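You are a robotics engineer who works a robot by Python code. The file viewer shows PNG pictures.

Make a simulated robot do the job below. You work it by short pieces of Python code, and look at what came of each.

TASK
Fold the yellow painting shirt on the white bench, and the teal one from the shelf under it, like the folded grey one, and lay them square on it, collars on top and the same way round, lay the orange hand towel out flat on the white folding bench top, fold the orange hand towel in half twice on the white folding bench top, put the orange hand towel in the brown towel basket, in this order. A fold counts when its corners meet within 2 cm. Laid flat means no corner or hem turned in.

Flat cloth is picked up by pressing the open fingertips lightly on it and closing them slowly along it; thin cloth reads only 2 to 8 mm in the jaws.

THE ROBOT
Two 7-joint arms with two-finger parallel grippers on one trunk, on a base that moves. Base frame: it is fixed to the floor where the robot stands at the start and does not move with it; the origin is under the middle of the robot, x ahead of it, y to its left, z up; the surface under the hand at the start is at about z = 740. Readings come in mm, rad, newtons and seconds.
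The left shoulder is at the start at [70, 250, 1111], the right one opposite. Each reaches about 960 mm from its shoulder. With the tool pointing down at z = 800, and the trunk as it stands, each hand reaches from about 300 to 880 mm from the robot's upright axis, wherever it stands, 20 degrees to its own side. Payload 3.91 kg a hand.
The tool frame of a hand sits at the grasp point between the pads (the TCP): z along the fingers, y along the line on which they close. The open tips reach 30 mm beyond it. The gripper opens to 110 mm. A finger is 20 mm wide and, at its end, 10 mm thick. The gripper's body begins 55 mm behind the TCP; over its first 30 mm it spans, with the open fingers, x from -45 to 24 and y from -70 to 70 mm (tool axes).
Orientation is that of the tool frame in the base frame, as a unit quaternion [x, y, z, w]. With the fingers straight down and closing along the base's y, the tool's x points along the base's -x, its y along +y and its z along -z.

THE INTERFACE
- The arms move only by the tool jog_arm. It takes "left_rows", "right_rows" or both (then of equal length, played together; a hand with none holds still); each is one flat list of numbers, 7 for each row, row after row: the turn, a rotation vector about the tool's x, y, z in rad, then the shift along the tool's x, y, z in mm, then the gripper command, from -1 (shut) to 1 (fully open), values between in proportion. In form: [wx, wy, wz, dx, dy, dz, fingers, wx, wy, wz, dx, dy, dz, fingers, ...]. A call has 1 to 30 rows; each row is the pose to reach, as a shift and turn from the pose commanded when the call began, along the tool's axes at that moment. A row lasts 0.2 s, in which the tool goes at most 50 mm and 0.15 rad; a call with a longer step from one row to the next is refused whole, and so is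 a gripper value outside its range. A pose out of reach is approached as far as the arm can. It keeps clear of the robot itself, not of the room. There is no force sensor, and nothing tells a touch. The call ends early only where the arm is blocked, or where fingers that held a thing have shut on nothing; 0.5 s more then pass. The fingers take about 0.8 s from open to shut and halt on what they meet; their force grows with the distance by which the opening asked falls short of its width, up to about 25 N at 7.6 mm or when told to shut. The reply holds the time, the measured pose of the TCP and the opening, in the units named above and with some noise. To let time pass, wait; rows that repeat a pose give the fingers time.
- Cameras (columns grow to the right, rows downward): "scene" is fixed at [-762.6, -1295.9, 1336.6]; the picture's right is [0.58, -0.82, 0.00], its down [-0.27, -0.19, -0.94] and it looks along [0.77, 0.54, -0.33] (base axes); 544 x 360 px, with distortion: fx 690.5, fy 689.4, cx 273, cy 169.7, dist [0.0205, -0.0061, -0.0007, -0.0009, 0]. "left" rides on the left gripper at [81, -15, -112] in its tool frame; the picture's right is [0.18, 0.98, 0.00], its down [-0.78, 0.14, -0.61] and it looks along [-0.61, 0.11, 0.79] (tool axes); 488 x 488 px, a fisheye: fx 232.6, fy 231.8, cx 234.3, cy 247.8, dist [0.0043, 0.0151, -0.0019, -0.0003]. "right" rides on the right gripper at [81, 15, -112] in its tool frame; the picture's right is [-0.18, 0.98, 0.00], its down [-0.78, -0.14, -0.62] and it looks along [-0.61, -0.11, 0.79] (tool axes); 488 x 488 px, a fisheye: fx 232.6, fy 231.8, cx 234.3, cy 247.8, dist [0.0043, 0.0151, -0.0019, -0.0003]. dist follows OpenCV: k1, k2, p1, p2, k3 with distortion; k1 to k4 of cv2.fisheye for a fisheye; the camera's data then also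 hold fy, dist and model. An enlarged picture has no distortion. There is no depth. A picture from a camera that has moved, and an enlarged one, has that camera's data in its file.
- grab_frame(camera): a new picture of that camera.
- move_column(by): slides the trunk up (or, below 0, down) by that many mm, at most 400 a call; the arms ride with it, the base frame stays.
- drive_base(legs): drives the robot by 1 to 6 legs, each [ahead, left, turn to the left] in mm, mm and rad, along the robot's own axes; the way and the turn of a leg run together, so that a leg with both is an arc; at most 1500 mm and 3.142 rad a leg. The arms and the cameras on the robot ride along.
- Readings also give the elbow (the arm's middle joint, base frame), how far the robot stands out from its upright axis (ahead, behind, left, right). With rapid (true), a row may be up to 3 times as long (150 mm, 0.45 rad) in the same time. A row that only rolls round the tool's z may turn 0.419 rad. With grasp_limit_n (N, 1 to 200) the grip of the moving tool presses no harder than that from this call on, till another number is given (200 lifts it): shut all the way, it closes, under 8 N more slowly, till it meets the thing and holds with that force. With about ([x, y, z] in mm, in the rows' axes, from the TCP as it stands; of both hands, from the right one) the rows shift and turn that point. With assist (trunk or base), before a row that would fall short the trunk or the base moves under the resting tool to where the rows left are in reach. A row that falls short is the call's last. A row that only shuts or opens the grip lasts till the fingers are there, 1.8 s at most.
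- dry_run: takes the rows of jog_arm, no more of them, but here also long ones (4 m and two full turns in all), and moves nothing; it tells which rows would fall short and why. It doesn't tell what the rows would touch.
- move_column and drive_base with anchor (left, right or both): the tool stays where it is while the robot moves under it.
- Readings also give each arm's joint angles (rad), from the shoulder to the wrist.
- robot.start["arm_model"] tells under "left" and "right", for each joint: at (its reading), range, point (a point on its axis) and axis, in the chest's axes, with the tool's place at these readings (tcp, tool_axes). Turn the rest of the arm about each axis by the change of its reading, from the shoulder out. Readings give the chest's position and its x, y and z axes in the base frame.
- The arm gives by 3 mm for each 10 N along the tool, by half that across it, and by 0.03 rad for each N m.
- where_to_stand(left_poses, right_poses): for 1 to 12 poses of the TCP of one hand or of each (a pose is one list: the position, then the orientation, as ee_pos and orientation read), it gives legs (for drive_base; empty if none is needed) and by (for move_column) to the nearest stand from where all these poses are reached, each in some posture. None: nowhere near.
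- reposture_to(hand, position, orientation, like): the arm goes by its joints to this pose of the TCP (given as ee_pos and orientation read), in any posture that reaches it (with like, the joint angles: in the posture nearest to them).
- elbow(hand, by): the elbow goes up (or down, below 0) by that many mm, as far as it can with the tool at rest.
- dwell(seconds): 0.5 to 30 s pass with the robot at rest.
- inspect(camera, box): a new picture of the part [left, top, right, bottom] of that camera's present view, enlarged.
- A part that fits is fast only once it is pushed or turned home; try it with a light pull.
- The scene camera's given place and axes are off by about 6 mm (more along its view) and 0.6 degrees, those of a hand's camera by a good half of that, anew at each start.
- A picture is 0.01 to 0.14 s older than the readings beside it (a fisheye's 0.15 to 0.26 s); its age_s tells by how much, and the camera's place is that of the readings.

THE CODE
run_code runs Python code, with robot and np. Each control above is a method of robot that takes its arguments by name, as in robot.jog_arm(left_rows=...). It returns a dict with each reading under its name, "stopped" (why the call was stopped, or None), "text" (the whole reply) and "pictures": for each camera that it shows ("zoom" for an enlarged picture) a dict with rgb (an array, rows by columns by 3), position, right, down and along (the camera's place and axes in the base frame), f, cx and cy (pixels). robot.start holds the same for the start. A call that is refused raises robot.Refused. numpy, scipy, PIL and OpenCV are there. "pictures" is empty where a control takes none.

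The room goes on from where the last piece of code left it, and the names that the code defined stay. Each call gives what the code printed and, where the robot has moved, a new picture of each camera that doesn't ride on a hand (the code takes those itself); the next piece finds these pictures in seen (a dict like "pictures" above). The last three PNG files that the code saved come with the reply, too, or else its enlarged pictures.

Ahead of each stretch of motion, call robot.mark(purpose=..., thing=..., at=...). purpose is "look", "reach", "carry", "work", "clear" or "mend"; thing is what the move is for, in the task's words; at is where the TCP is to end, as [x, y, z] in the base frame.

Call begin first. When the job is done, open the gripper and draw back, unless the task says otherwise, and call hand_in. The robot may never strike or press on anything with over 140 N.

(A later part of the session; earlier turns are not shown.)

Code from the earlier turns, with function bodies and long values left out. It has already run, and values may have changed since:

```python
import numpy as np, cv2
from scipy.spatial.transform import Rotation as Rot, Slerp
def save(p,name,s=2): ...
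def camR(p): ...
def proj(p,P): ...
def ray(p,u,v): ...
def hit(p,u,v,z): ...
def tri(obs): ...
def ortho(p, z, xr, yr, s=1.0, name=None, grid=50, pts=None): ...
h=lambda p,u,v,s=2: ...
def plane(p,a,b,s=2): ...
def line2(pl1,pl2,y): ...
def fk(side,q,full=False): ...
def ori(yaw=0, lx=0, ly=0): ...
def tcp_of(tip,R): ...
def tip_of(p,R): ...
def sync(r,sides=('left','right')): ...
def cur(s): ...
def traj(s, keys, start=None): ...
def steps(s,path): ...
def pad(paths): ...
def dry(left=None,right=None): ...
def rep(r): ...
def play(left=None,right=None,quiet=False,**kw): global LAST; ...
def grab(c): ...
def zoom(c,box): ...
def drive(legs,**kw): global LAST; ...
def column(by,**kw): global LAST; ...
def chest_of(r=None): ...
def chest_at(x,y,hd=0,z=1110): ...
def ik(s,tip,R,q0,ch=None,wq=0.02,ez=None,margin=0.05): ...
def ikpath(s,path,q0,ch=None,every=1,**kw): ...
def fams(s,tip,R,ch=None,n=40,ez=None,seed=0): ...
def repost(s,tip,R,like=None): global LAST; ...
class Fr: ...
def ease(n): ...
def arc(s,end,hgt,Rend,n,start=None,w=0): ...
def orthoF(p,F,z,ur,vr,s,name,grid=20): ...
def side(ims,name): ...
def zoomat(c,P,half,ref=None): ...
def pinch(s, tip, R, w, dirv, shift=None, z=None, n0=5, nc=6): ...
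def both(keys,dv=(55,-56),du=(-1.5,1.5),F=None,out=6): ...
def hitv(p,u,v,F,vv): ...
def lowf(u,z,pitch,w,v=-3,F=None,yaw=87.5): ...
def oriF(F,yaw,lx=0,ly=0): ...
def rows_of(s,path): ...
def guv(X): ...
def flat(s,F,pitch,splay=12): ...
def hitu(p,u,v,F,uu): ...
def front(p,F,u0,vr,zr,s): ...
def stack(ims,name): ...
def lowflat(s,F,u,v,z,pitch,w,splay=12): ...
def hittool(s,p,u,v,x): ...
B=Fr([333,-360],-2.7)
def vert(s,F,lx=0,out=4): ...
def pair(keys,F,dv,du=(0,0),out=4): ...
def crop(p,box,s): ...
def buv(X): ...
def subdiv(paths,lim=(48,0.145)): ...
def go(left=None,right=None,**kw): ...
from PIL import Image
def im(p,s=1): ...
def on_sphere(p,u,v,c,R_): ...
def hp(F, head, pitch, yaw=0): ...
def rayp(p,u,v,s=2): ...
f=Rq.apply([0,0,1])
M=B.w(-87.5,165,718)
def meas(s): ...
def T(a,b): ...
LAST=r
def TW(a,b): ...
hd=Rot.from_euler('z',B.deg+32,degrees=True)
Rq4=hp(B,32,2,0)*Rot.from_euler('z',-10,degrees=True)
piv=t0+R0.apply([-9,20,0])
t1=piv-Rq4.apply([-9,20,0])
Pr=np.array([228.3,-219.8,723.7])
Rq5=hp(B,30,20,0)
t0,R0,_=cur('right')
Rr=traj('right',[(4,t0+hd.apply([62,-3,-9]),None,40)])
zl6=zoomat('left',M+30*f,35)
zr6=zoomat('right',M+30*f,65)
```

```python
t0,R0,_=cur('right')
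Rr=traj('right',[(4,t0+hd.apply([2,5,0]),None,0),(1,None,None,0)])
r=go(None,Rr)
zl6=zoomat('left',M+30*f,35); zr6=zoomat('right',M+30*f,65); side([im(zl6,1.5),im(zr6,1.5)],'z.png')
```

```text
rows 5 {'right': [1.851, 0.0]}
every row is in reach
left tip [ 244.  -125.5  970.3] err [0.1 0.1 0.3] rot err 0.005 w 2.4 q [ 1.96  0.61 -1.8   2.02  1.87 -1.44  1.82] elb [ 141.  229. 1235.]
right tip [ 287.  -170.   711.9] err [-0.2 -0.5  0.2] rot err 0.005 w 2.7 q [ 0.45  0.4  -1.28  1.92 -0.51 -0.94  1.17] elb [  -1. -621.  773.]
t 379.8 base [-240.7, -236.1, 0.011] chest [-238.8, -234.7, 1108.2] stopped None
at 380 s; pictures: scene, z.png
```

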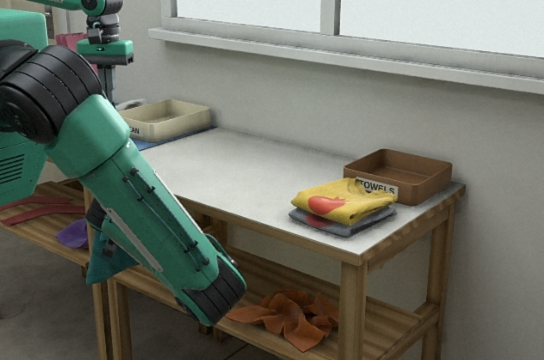

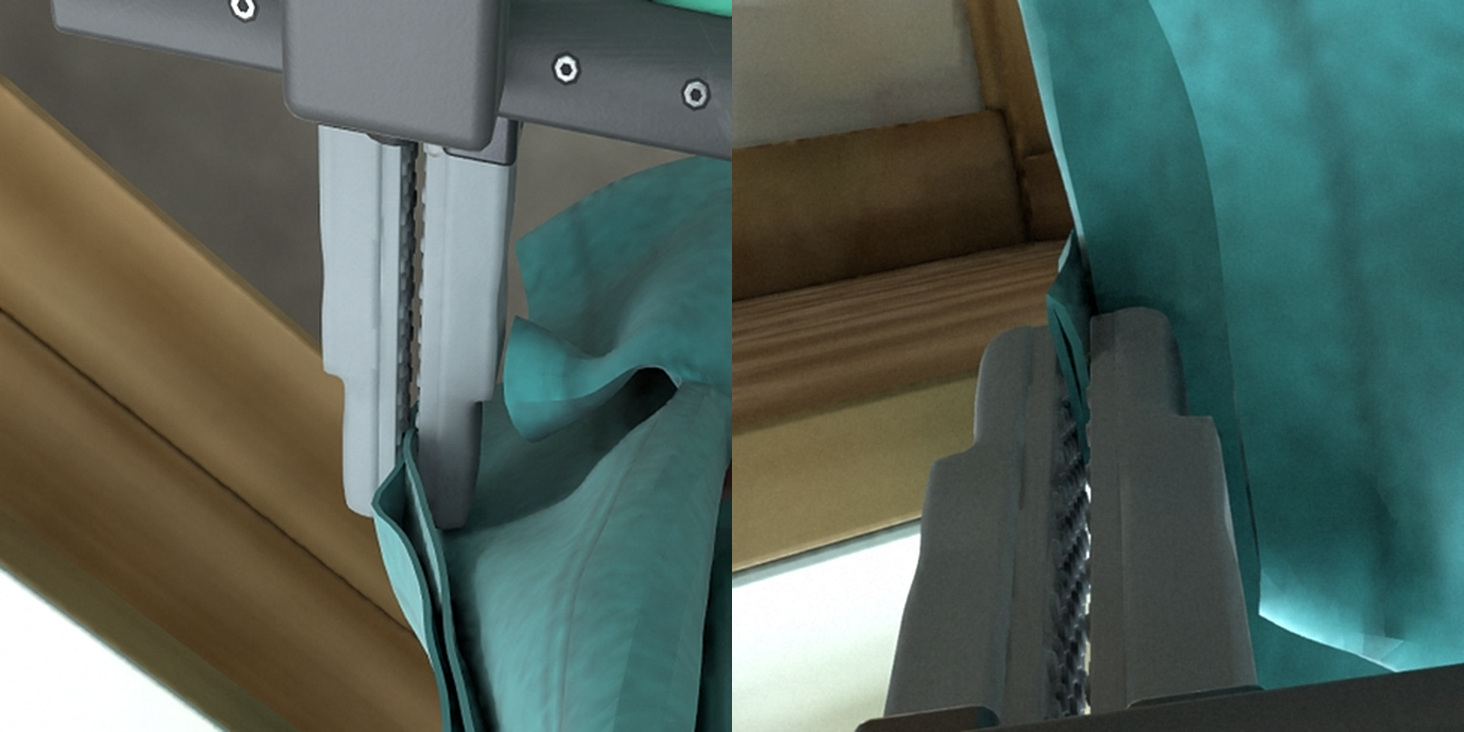

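```python
robot.mark(purpose='carry',thing='teal shirt',at=list(map(float,B.w(-110,-3,960).round())))
t0,R0,_=cur('right'); tl0,Rl0,_=cur('left')
N=22; L=[];Rr=[]
sl=Slerp([0,1],Rot.concatenate([R0,vert('right',B,0,4)]))
b0=np.array(buv(t0),float); bl0=np.array(buv(tl0),float)
for t in ease(N):
    pl_=bl0+(np.array([-110,252,930])-bl0)*t
    d0=b0-bl0; r0=np.linalg.norm(d0)
    d1=np.array([0,-252,0.]); 
    dirv=d0/r0*(1-t)+d1/252*t+np.array([-0.25,0,0])*np.sin(np.pi*t); dirv/=np.linalg.norm(dirv)
    rad=r0+(252-r0)*t-35*np.sin(np.pi*t)**0.7 if t<1 else 252
    pr_=pl_+dirv*rad
    L.append((B.w(*pl_),oriF(B,30-210*t,0,0),0)); Rr.append((B.w(*pr_),sl(t),0))
print([buv(x[0]) for x in Rr[::3]])
o=ikpath('right',Rr,np.array(LAST['right_joint angles']),every=3)
o=ikpath('left',L,np.array(LAST['left_joint angles']),every=7)
o2=subdiv({'left':L,'right':Rr}); print(len(o2['left']))
```

```text
[array([-62., 183., 717.]), array([-88., 159., 731.]), array([-122.,  124.,  756.]), array([-148.,   86.,  795.]), array([-154.,   52.,  840.]), array([-141.,   28.,  880.]), array([-123.,   13.,  911.]), array([-110.,   -0.,  930.])]
0 [ 280. -174.  717.] [ 0.47  0.42 -1.29  1.96 -0.45 -0.95  1.14] e 0.0 0.000 elb [   4. -629.  780.] wr [ 100. -271.  798.]
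3 [ 252. -197.  731.] [ 0.55  0.52 -1.34  2.1  -0.24 -1.02  0.99] e 0.0 0.000 elb [  20. -664.  808.] wr [  88. -301.  835.]
6 [ 217. -230.  756.] [ 0.68  0.64 -1.39  2.27  0.05 -1.12  0.82] e 0.0 0.000 elb [  42. -704.  852.] wr [  78. -337.  889.]
9 [ 189. -267.  795.] [ 0.87  0.74 -1.39  2.4   0.45 -1.23  0.64] e 0.0 0.000 elb [  68. -736.  912.] wr [  82. -368.  958.]
12 [ 182. -301.  840.] [ 1.08  0.79 -1.34  2.43  0.91 -1.34  0.42] e 0.0 0.000 elb [  94. -750.  974.] wr [ 110. -385. 1030.]
15 [ 193. -325.  880.] [ 1.24  0.77 -1.28  2.34  1.27 -1.48  0.19] e 0.0 0.000 elb [ 116. -747. 1019.] wr [ 154. -385. 1089.]
18 [ 211. -342.  911.] [ 1.35  0.73 -1.27  2.21  1.48 -1.63  0.01] e 0.0 0.000 elb [ 135. -733. 1048.] wr [ 195. -376. 1128.]
21 [ 223. -355.  930.] [ 1.41  0.7  -1.27  2.12  1.58 -1.73 -0.11] e 0.0 0.000 elb [ 146. -723. 1065.] wr [ 222. -370. 1149.]
0 [ 244. -125.  969.] [ 1.95  0.6  -1.8   2.01  1.86 -1.44  1.73] e 0.0 0.000 elb [ 144.  229. 1231.] wr [ 244. -125. 1189.]
7 [ 241. -118.  957.] [ 1.87  0.63 -1.73  2.03  1.8  -1.49  0.64] e 0.0 0.000 elb [ 147.  239. 1203.] wr [ 241. -118. 1177.]
14 [ 237. -109.  941.] [ 1.78  0.66 -1.66  2.05  1.73 -1.53 -0.81] e 0.0 0.000 elb [ 147.  250. 1173.] wr [ 237. -109. 1161.]
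21 [ 235. -103.  930.] [ 1.73  0.68 -1.63  2.07  1.69 -1.55 -1.81] e 0.0 0.000 elb [ 145.  256. 1156.] wr [ 235. -103. 1150.]
38
at 380 s; pictures: none, as the robot has not moved
```

```python
N=30; L=[];Rr=[]
for i,t in enumerate(ease(N)):
    pl_=bl0+(np.array([-110,252,930])-bl0)*t
    d0=b0-bl0; r0=np.linalg.norm(d0); d1=np.array([0,-252,0.])
    dirv=d0/r0*(1-t)+d1/252*t+np.array([-0.2,0,0])*np.sin(np.pi*t); dirv/=np.linalg.norm(dirv)
    rad=r0+(252-r0)*t-35*max(0,np.sin(np.pi*t))**0.7
    L.append((B.w(*pl_),oriF(B,30-210*min(1,(i+1)/26),0,0),0)); Rr.append((B.w(*(pl_+dirv*rad)),sl(t),0))
r=go(L,Rr)
if r is not None:
    pl=grab('left'); pr=grab('right'); side([im(pl,1.5),im(pr,1.5)],'lr.png')
    s5=zoomat('scene',B.w(-110,125,720),150); save(s5,'a.png')
```

```text
rows 30 {'left': [2.0, 0.141], 'right': [14.982, 0.065]}
every row is in reach
left tip [ 234.4 -103.8  929.4] err [-0.6 -0.7 -0.6] rot err 0.003 w 2.1 q [ 1.72  0.69 -1.62  2.09  1.69 -1.55 -1.8 ] elb [ 143.  256. 1156.]
right tip [ 222.8 -355.   930.4] err [-0.3 -0.2  0.4] rot err 0.004 w 2.7 q [ 1.44  0.7  -1.3   2.13  1.59 -1.72 -0.1 ] elb [ 147. -725. 1072.]
t 386.3 base [-240.7, -236.1, 0.011] chest [-238.3, -235.2, 1109.1] stopped None
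at 388 s; pictures: scene, lr.png, a.png
```

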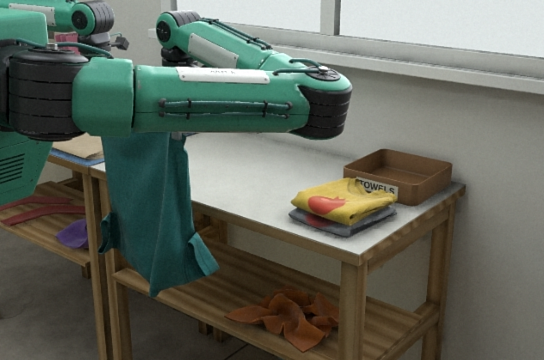

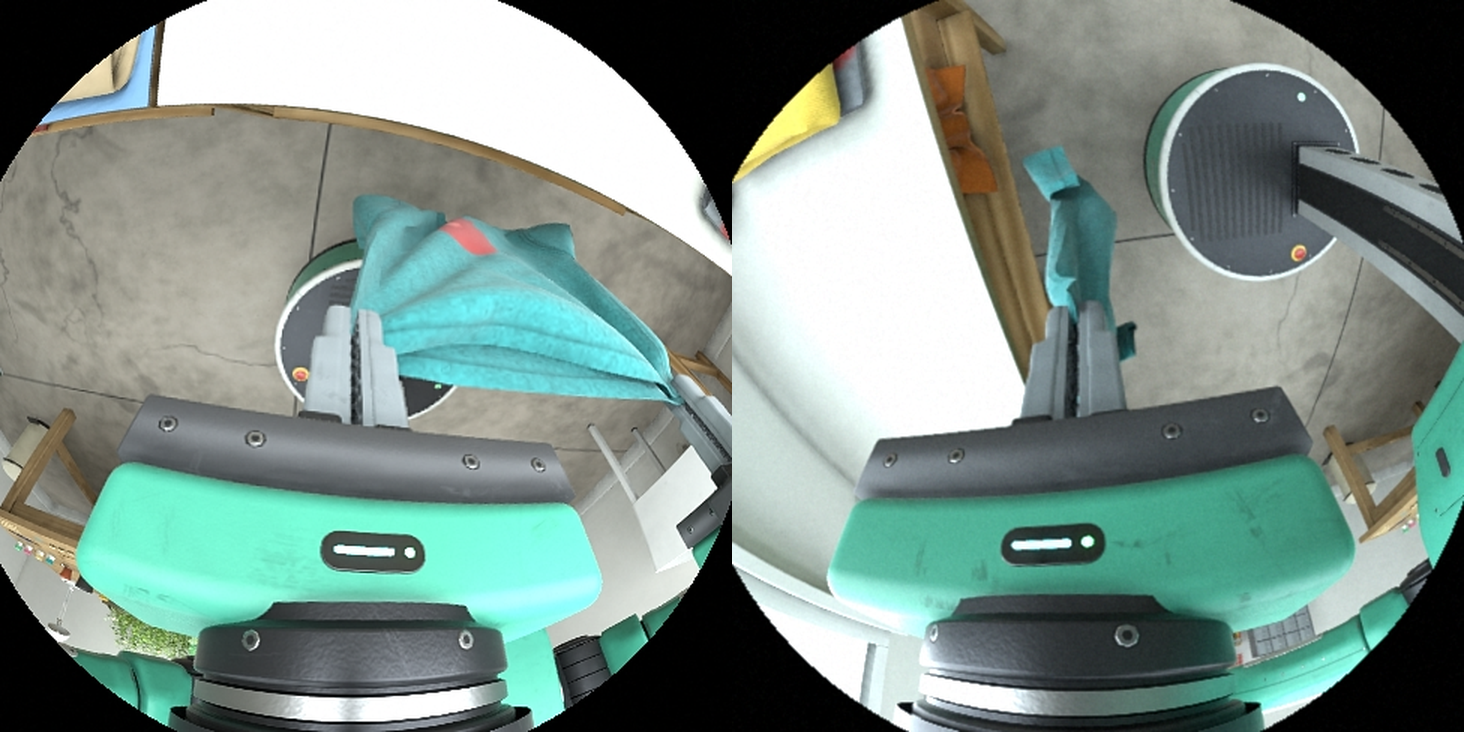

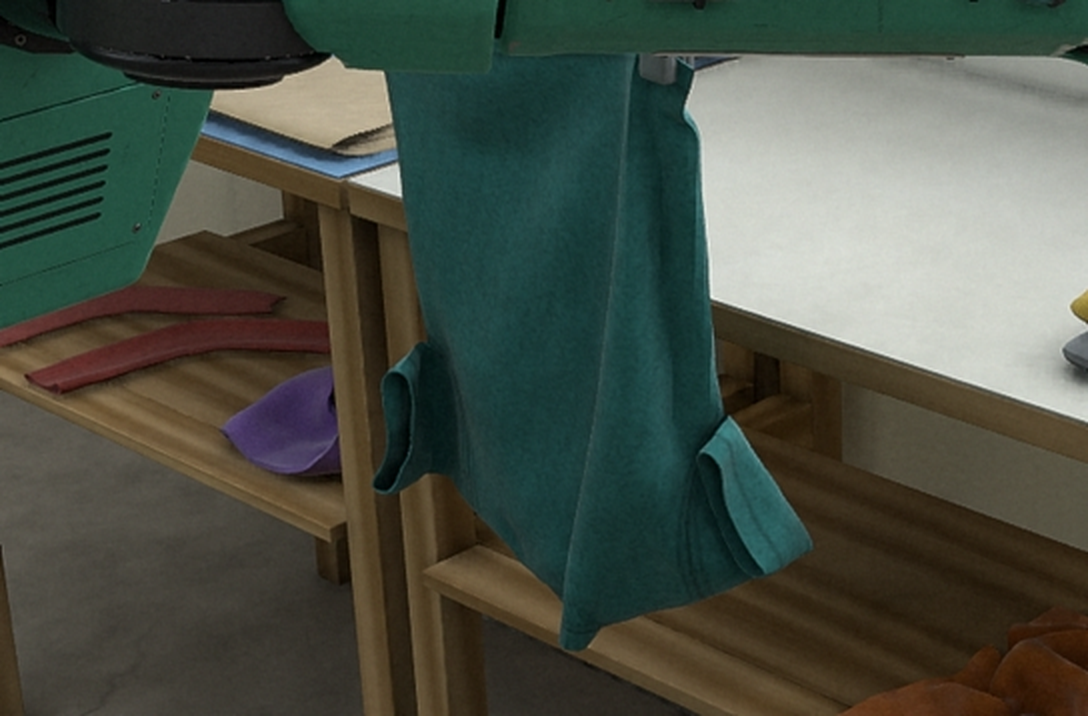

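```python
zl6=zoomat('left',B.w(-105,150,880),150); save(zl6,'zl.png')
zl7=zoomat('left',B.w(-110,10,915),45); save(zl7,'zl2.png')
zr6=zoomat('right',B.w(-110,10,850),80); save(zr6,'zr.png')
```

```text
at 388 s; pictures: zl.png, zl2.png, zr.png
```

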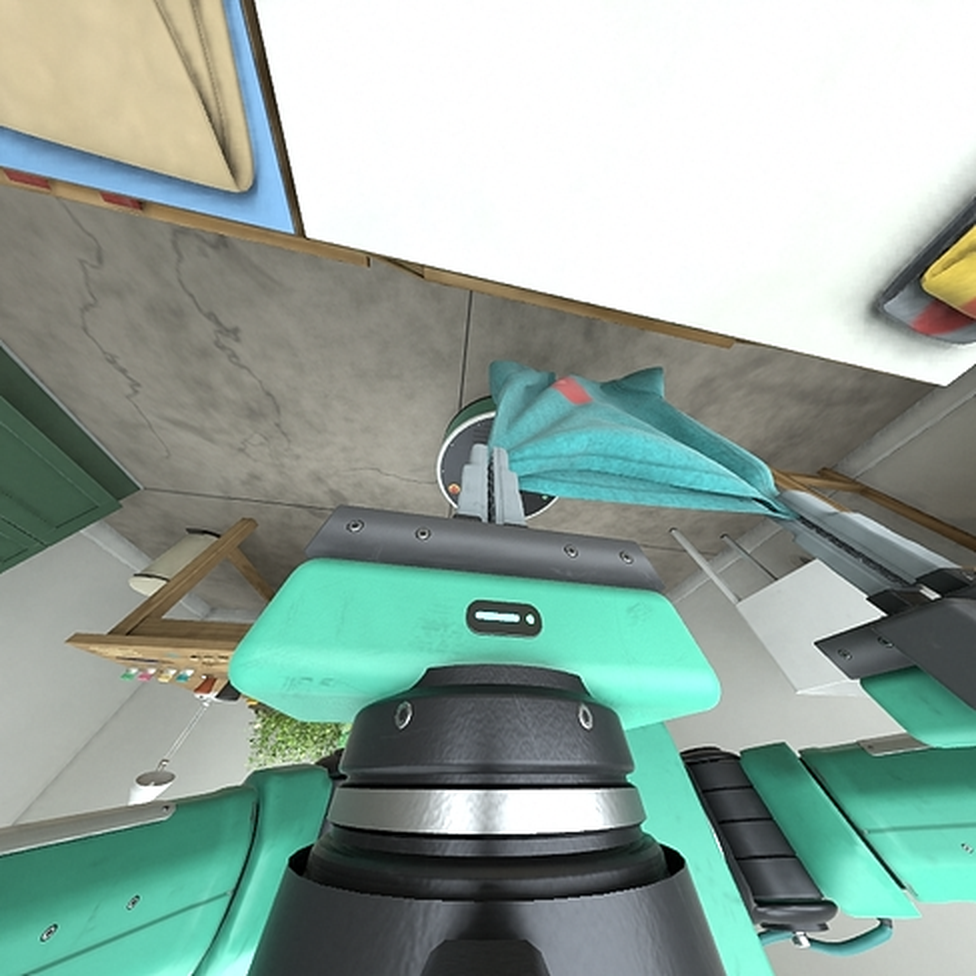

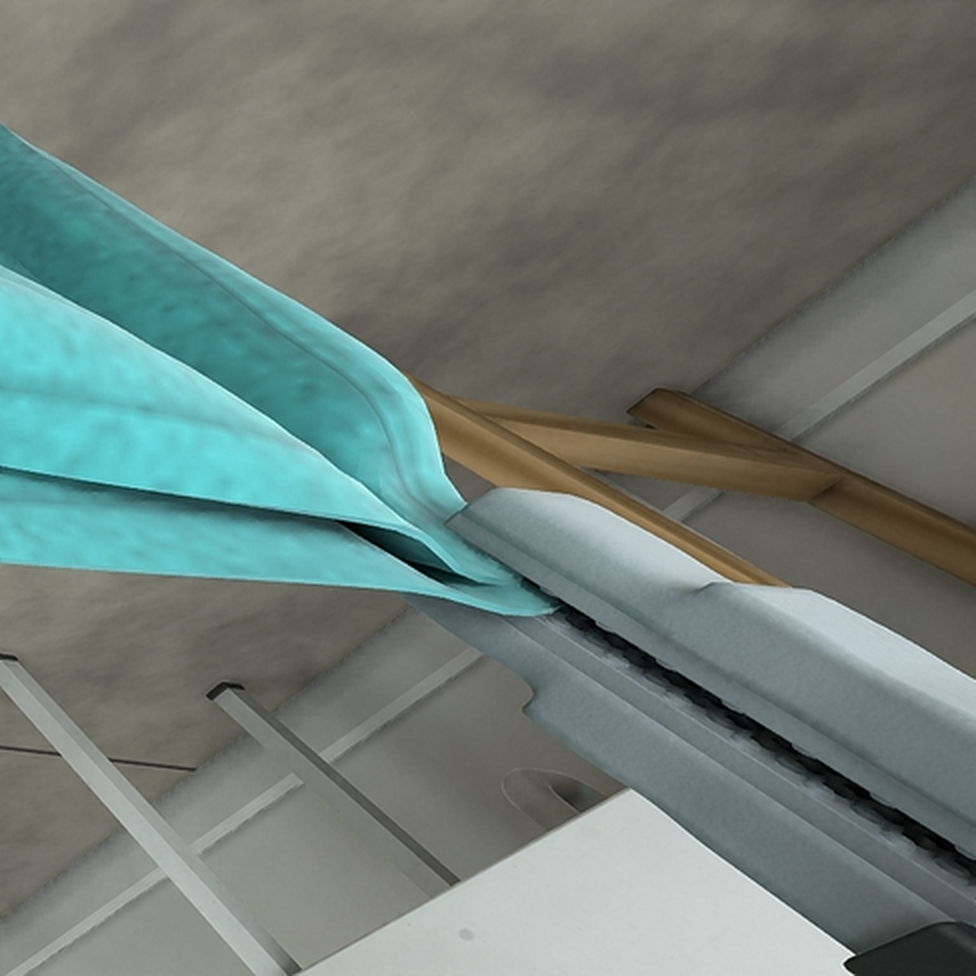

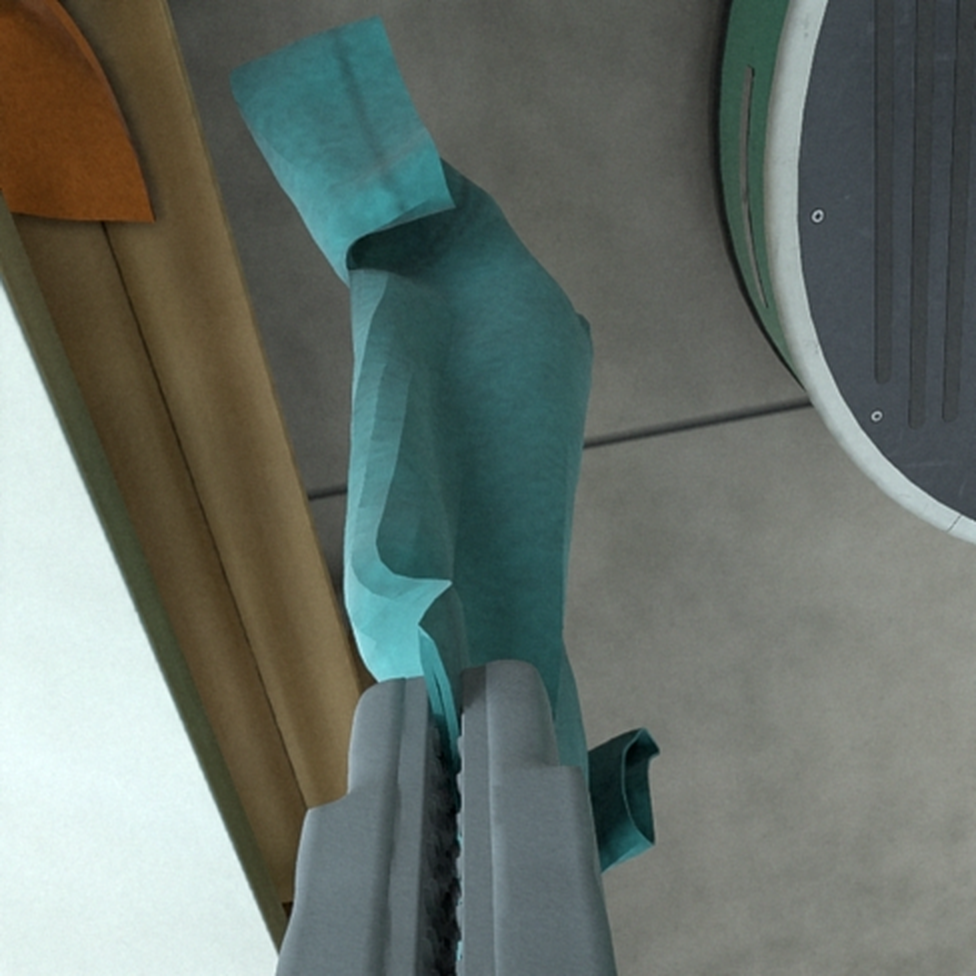

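```python
robot.mark(purpose='carry',thing='teal shirt',at=list(map(float,B.w(372,125,785).round())))
def two(keys,vL=252,vR=2):
    return [traj('left',[(n,B.w(u,vL,z),oriF(B,-180,lx,0),w) for n,u,z,lx,w in keys]),traj('right',[(n,B.w(u,vR,z),vert('right',B,lx,4),w) for n,u,z,lx,w in keys])]
L,Rr=two([(6,-50,815,0,0),(5,40,790,0,0),(6,165,780,-2,0)])
r=go(L,Rr)
if r is not None:
    pl=grab('left'); pr=grab('right'); side([im(pl,1.5),im(pr,1.5)],'lr.png')
    s5=zoomat('scene',B.w(50,125,700),130); save(s5,'a.png')
```

```text
rows 17 {'left': [29.454, 0.006], 'right': [29.458, 0.006]}
every row is in reach
left tip [ 509.5 -116.8  779.9] err [-0.2 -0.8 -0.1] rot err 0.004 w 2.1 q [ 1.47  0.29 -1.68  1.02  1.54 -1.37 -2.45] elb [ 213.  112. 1067.]
right tip [ 498.1 -366.1  780.3] err [ 0.2 -0.3  0.3] rot err 0.005 w 2.7 q [ 1.33  0.38 -1.41  1.12  1.37 -1.46 -0.8 ] elb [ 198. -614. 1022.]
t 392.1 base [-240.7, -236.1, 0.011] chest [-236.9, -235.3, 1108.5] stopped None
at 394 s; pictures: scene, lr.png, a.png
```

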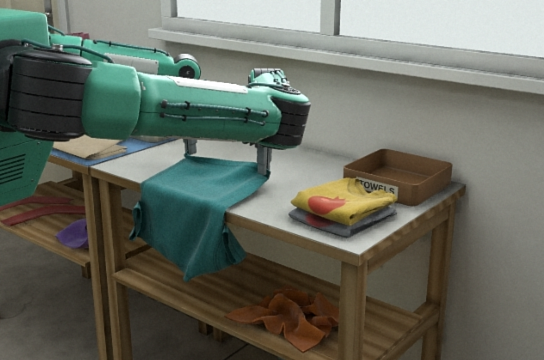

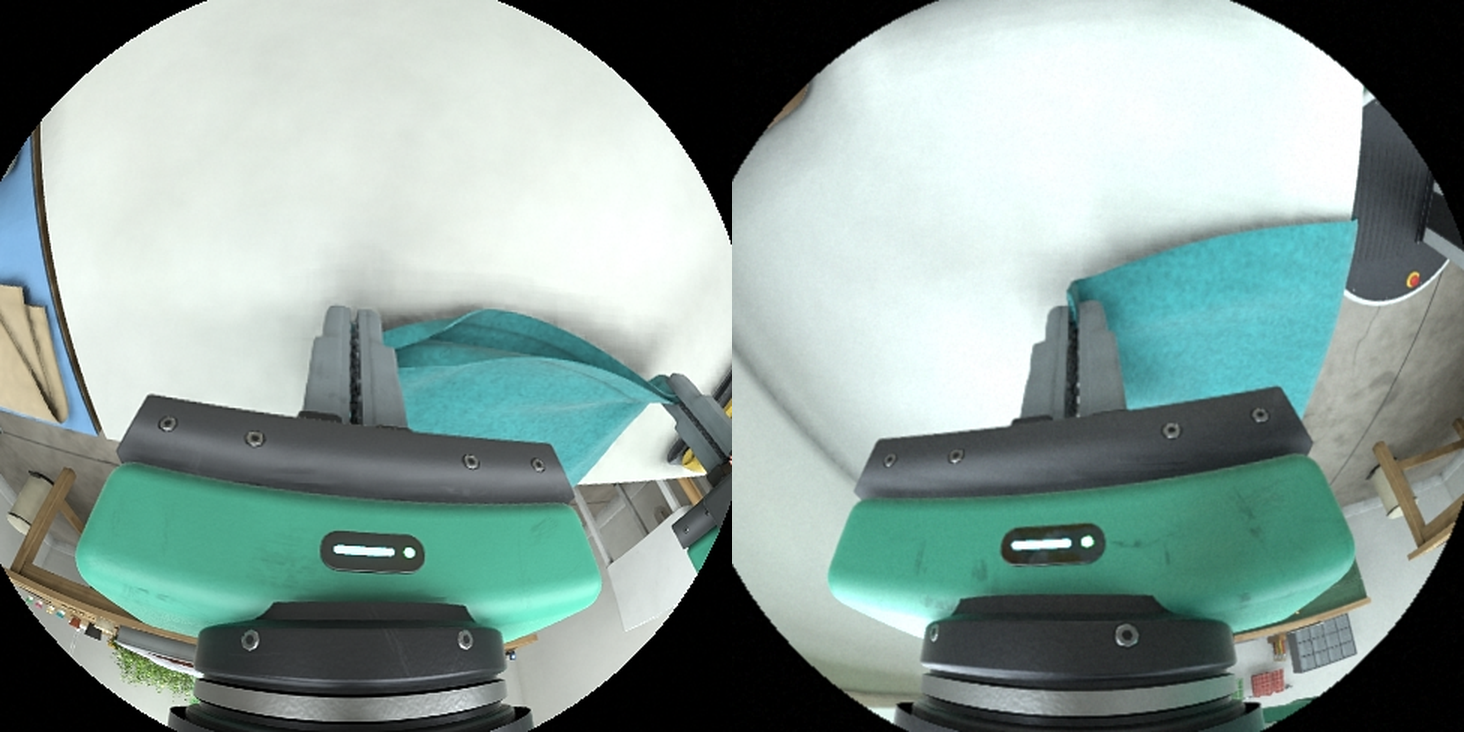

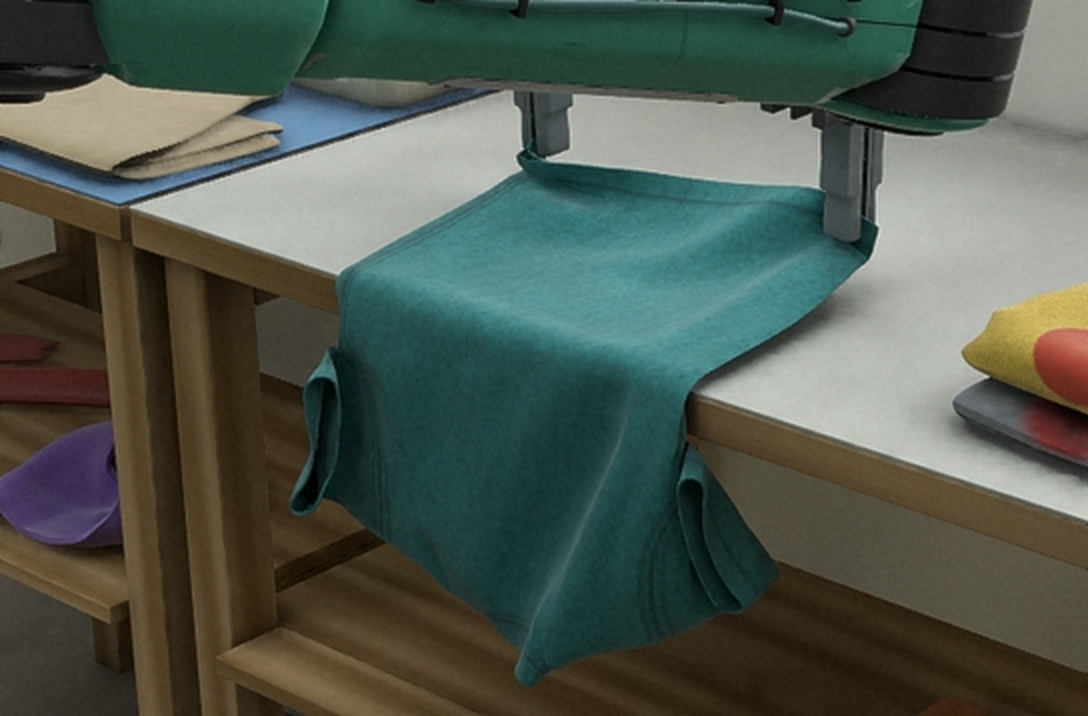

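```python
r=drive([[196,-11,0]])
print(buv(cur('left')[0]),buv(cur('right')[0]))
pl=grab('left'); pr=grab('right'); side([im(pl,1.5),im(pr,1.5)],'lr.png')
s5=zoomat('scene',B.w(180,125,740),130); save(s5,'a.png')
```

```text
left tip [ 707.1 -128.8  779. ] err [0. 0. 0.] rot err 0.000 w 2.1 q [ 1.47  0.29 -1.68  1.02  1.54 -1.37 -2.45] elb [ 410.  101. 1067.]
right tip [ 695.  -378.2  779.4] err [0. 0. 0.] rot err 0.000 w 2.7 q [ 1.33  0.38 -1.41  1.12  1.37 -1.46 -0.8 ] elb [ 394. -625. 1022.]
t 395.9 base [-44.8, -247.3, 0.002] chest [-39.7, -245.7, 1108.2] stopped None
[363. 249. 779.] [362.  -1. 779.]
at 396 s; pictures: scene, lr.png, a.png
```

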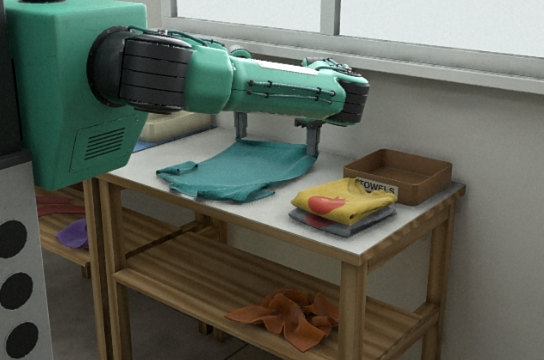

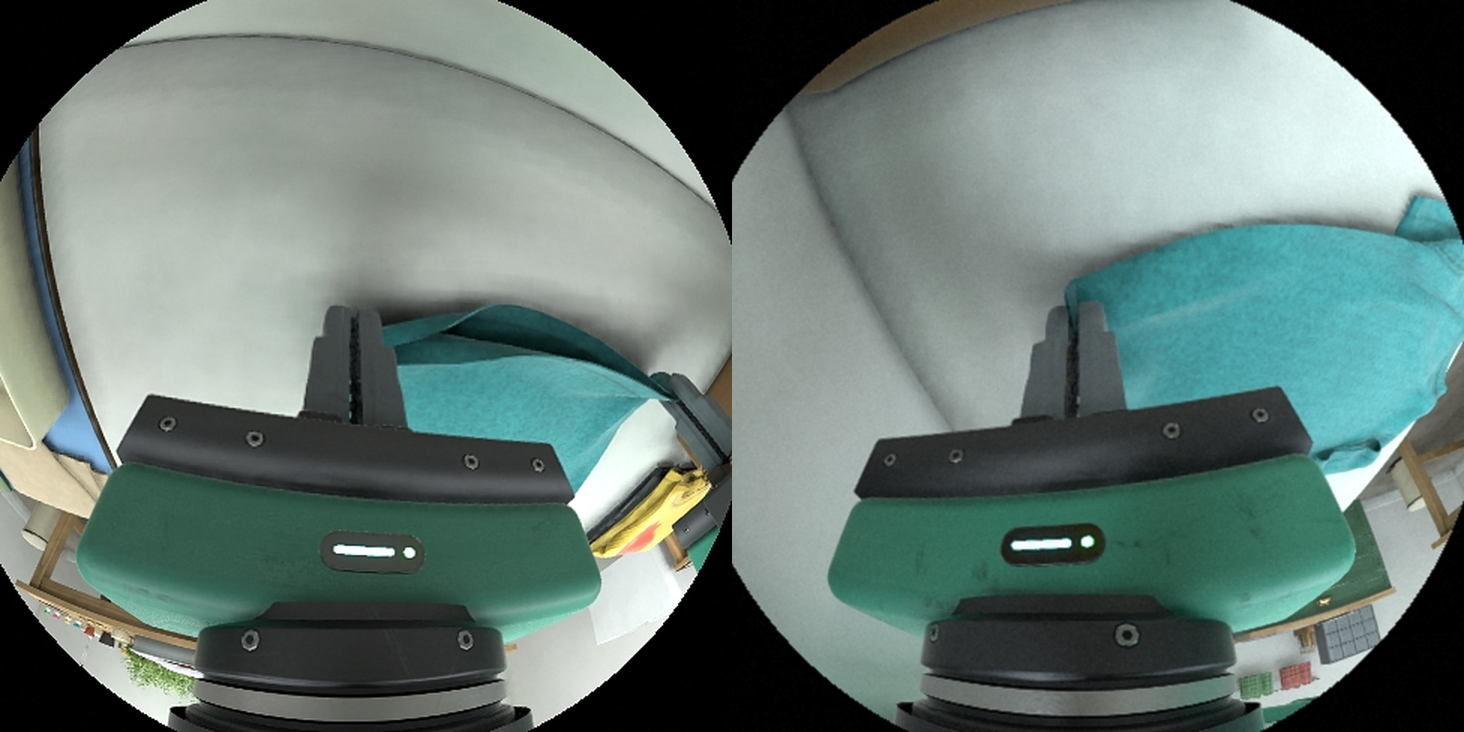

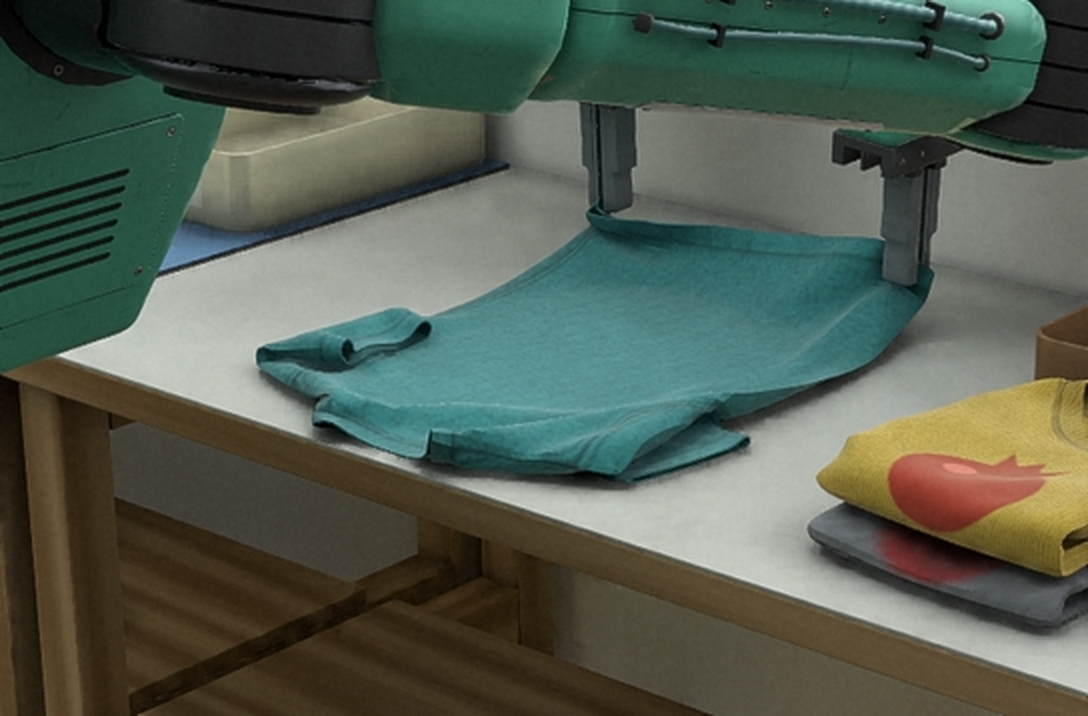

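```python
robot.mark(purpose='clear',thing='teal shirt',at=list(map(float,B.w(380,125,790).round())))
L,Rr=two([(3,380,753,-6,0),(2,380,753,-6,26)],vL=250,vR=0)
r=go(L,Rr)
if r is not None:
    s5=zoomat('scene',B.w(370,125,750),65); save(s5,'a.png')
    zl6=zoomat('left',B.w(385,230,745),110); zr6=zoomat('right',B.w(375,0,745),110); side([im(zl6,1.5),im(zr6,1.5)],'z.png')
```

```text
rows 5 {'left': [14.699, 0.024], 'right': [14.932, 0.024]}
every row is in reach
left tip [ 723.6 -128.5  753.7] err [-0.8 -0.4  0.7] rot err 0.002 w 26.1 q [ 1.43  0.28 -1.69  0.99  1.48 -1.28 -2.45] elb [ 409.   96. 1053.]
right tip [ 712.4 -378.4  753.5] err [-0.2 -0.5  0.5] rot err 0.005 w 25.8 q [ 1.3   0.37 -1.42  1.09  1.3  -1.36 -0.81] elb [ 392. -620. 1009.]
t 401.9 base [-44.9, -247.3, 0.002] chest [-40.4, -245.8, 1108.4] stopped None
at 402 s; pictures: scene, a.png, z.png
```

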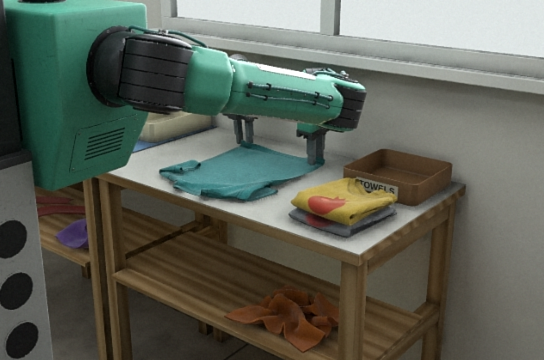

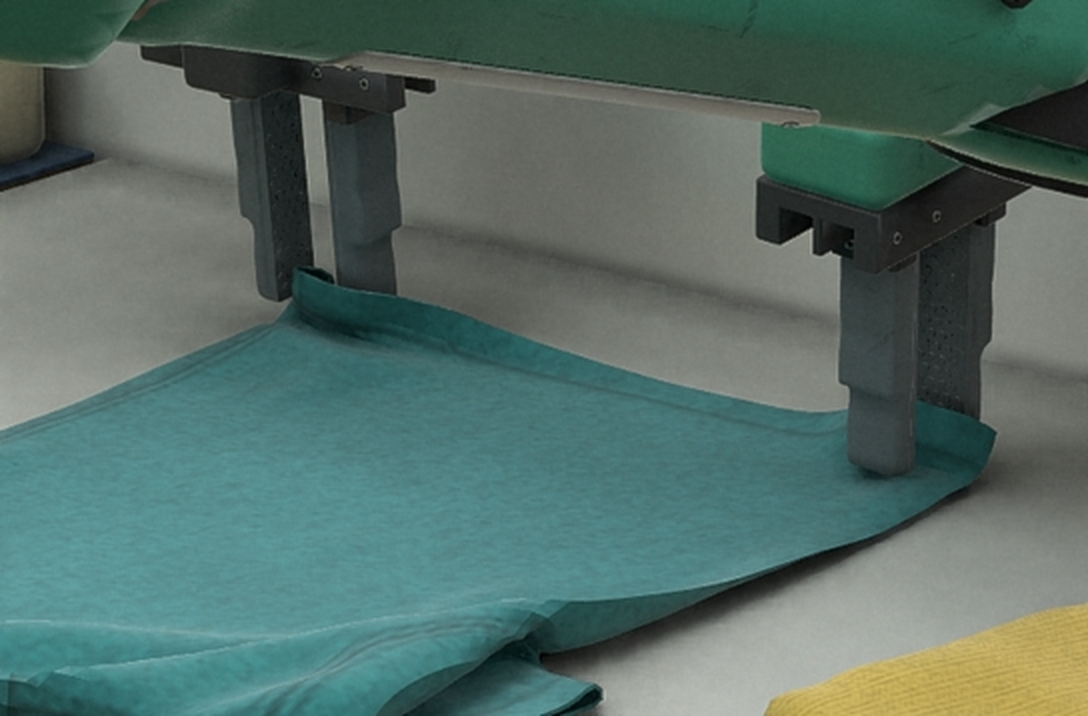

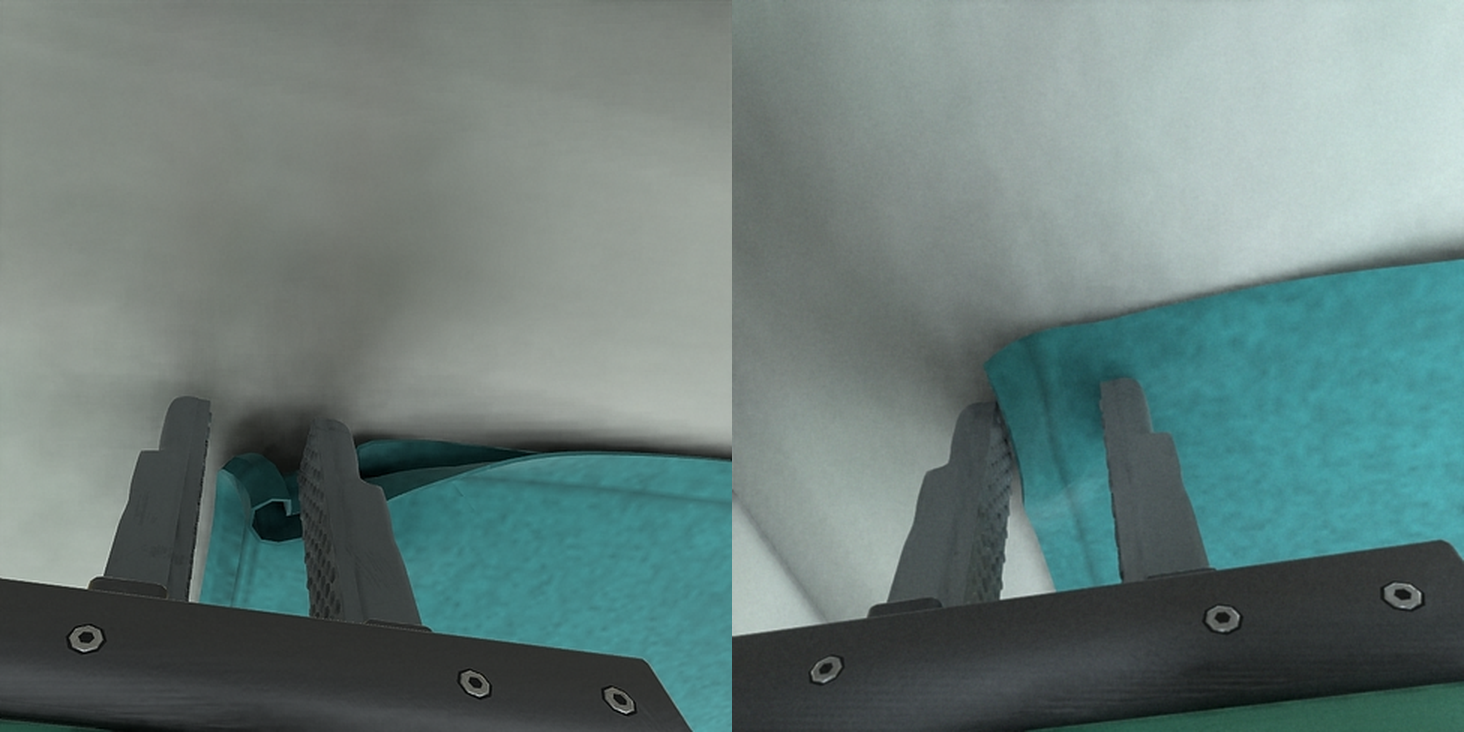

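```python
L=traj('left',[(3,B.w(400,250,756),oriF(B,-180,-13,0),26),(3,B.w(395,255,790),oriF(B,-170,-14,0),26)])
Rr=traj('right',[(4,B.w(418,0,750),vert('right',B,-15,4),26),(2,B.w(412,0,780),vert('right',B,-17,4),26)])
r=go(L,Rr)
if r is not None:
    s5=zoomat('scene',B.w(370,125,750),65); save(s5,'a.png')
    zl6=zoomat('left',B.w(385,230,745),110); zr6=zoomat('right',B.w(375,0,745),110); side([im(zl6,1.5),im(zr6,1.5)],'z.png')
```

```text
rows 6 {'left': [16.307, 0.058], 'right': [15.268, 0.039]}
every row is in reach
left tip [ 739.7 -123.7  790.5] err [0.2 0.2 0.5] rot err 0.006 w 26.1 q [ 1.49  0.33 -1.71  1.1   1.4  -1.21 -2.19] elb [ 406.  118. 1075.]
right tip [ 744.3 -379.7  780.5] err [-0.3 -0.3  0.5] rot err 0.004 w 25.8 q [ 1.33  0.39 -1.44  1.15  1.18 -1.25 -0.74] elb [ 392. -630. 1021.]
t 403.9 base [-44.9, -247.3, 0.002] chest [-40.2, -245.8, 1108.3] stopped None
at 404 s; pictures: scene, a.png, z.png
```

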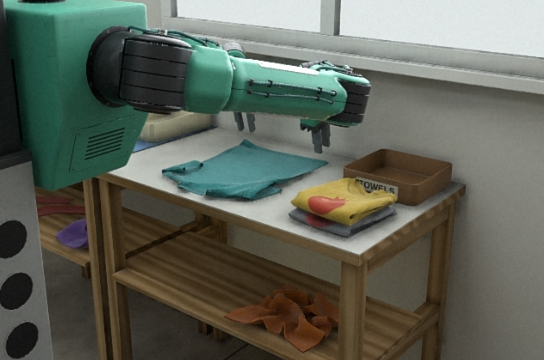

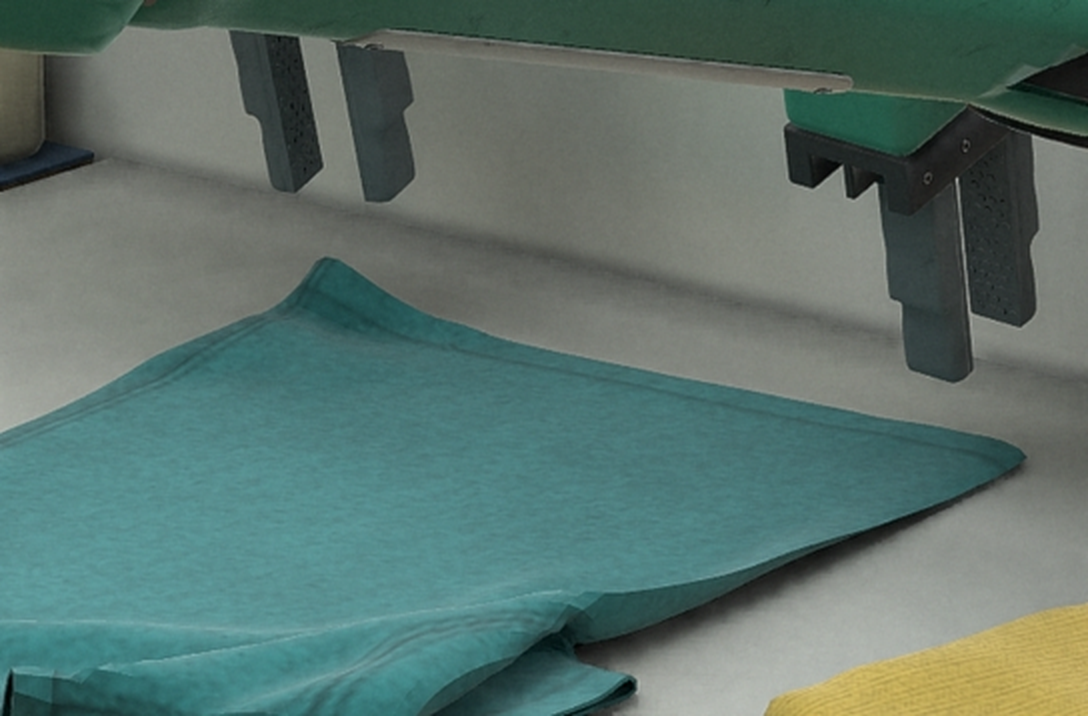

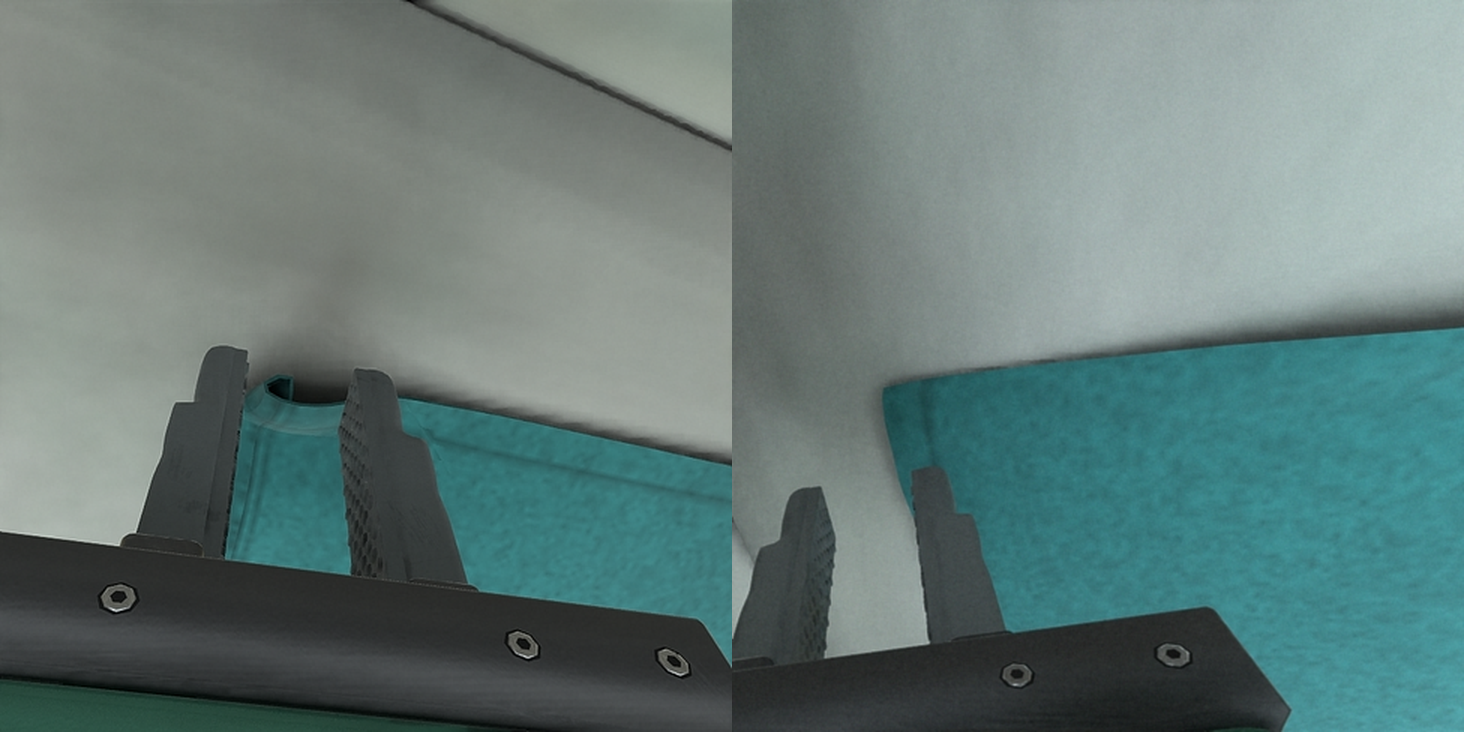

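```python
robot.mark(purpose='reach',thing='teal shirt sleeves',at=list(map(float,B.w(130,290,880).round())))
L=traj('left',[(4,B.w(310,265,830),oriF(B,-150,-12,2),36),(7,B.w(150,290,880),vert('left',B,0,4),36)])
Rr=traj('right',[(4,B.w(320,-10,825),vert('right',B,-12,4),36),(7,B.w(150,-30,880),vert('right',B,0,4),36)])
r=go(L,Rr)
if r is not None:
    pl=grab('left'); pr=grab('right')
    orthoF(pl,B,745,(-30,440),(100,420),2.2,'ol.png'); orthoF(pr,B,745,(-30,440),(-150,170),2.2,'or.png')
    side([Image.open('ol.png'),Image.open('or.png')],'o.png')
    s5=zoomat('scene',B.w(130,125,750),100); save(s5,'a.png')
```

```text
rows 18 {'left': [30.828, 0.089], 'right': [33.289, 0.022]}
every row is in reach
left tip [495.2 -77.2 880.5] err [-1.3  0.2  0.5] rot err 0.006 w 36.3 q [ 1.58  0.77 -1.6   1.93  1.59 -1.48 -0.46] elb [ 324.  270. 1111.]
right tip [ 480.  -396.7  881.2] err [-1.4  0.3  1.2] rot err 0.005 w 36.9 q [ 1.38  0.74 -1.35  1.98  1.49 -1.64 -0.3 ] elb [ 329. -750. 1054.]
t 407.8 base [-44.9, -247.3, 0.002] chest [-41.8, -245.8, 1108.1] stopped None
at 408 s; pictures: scene, or.png, o.png, a.png
```

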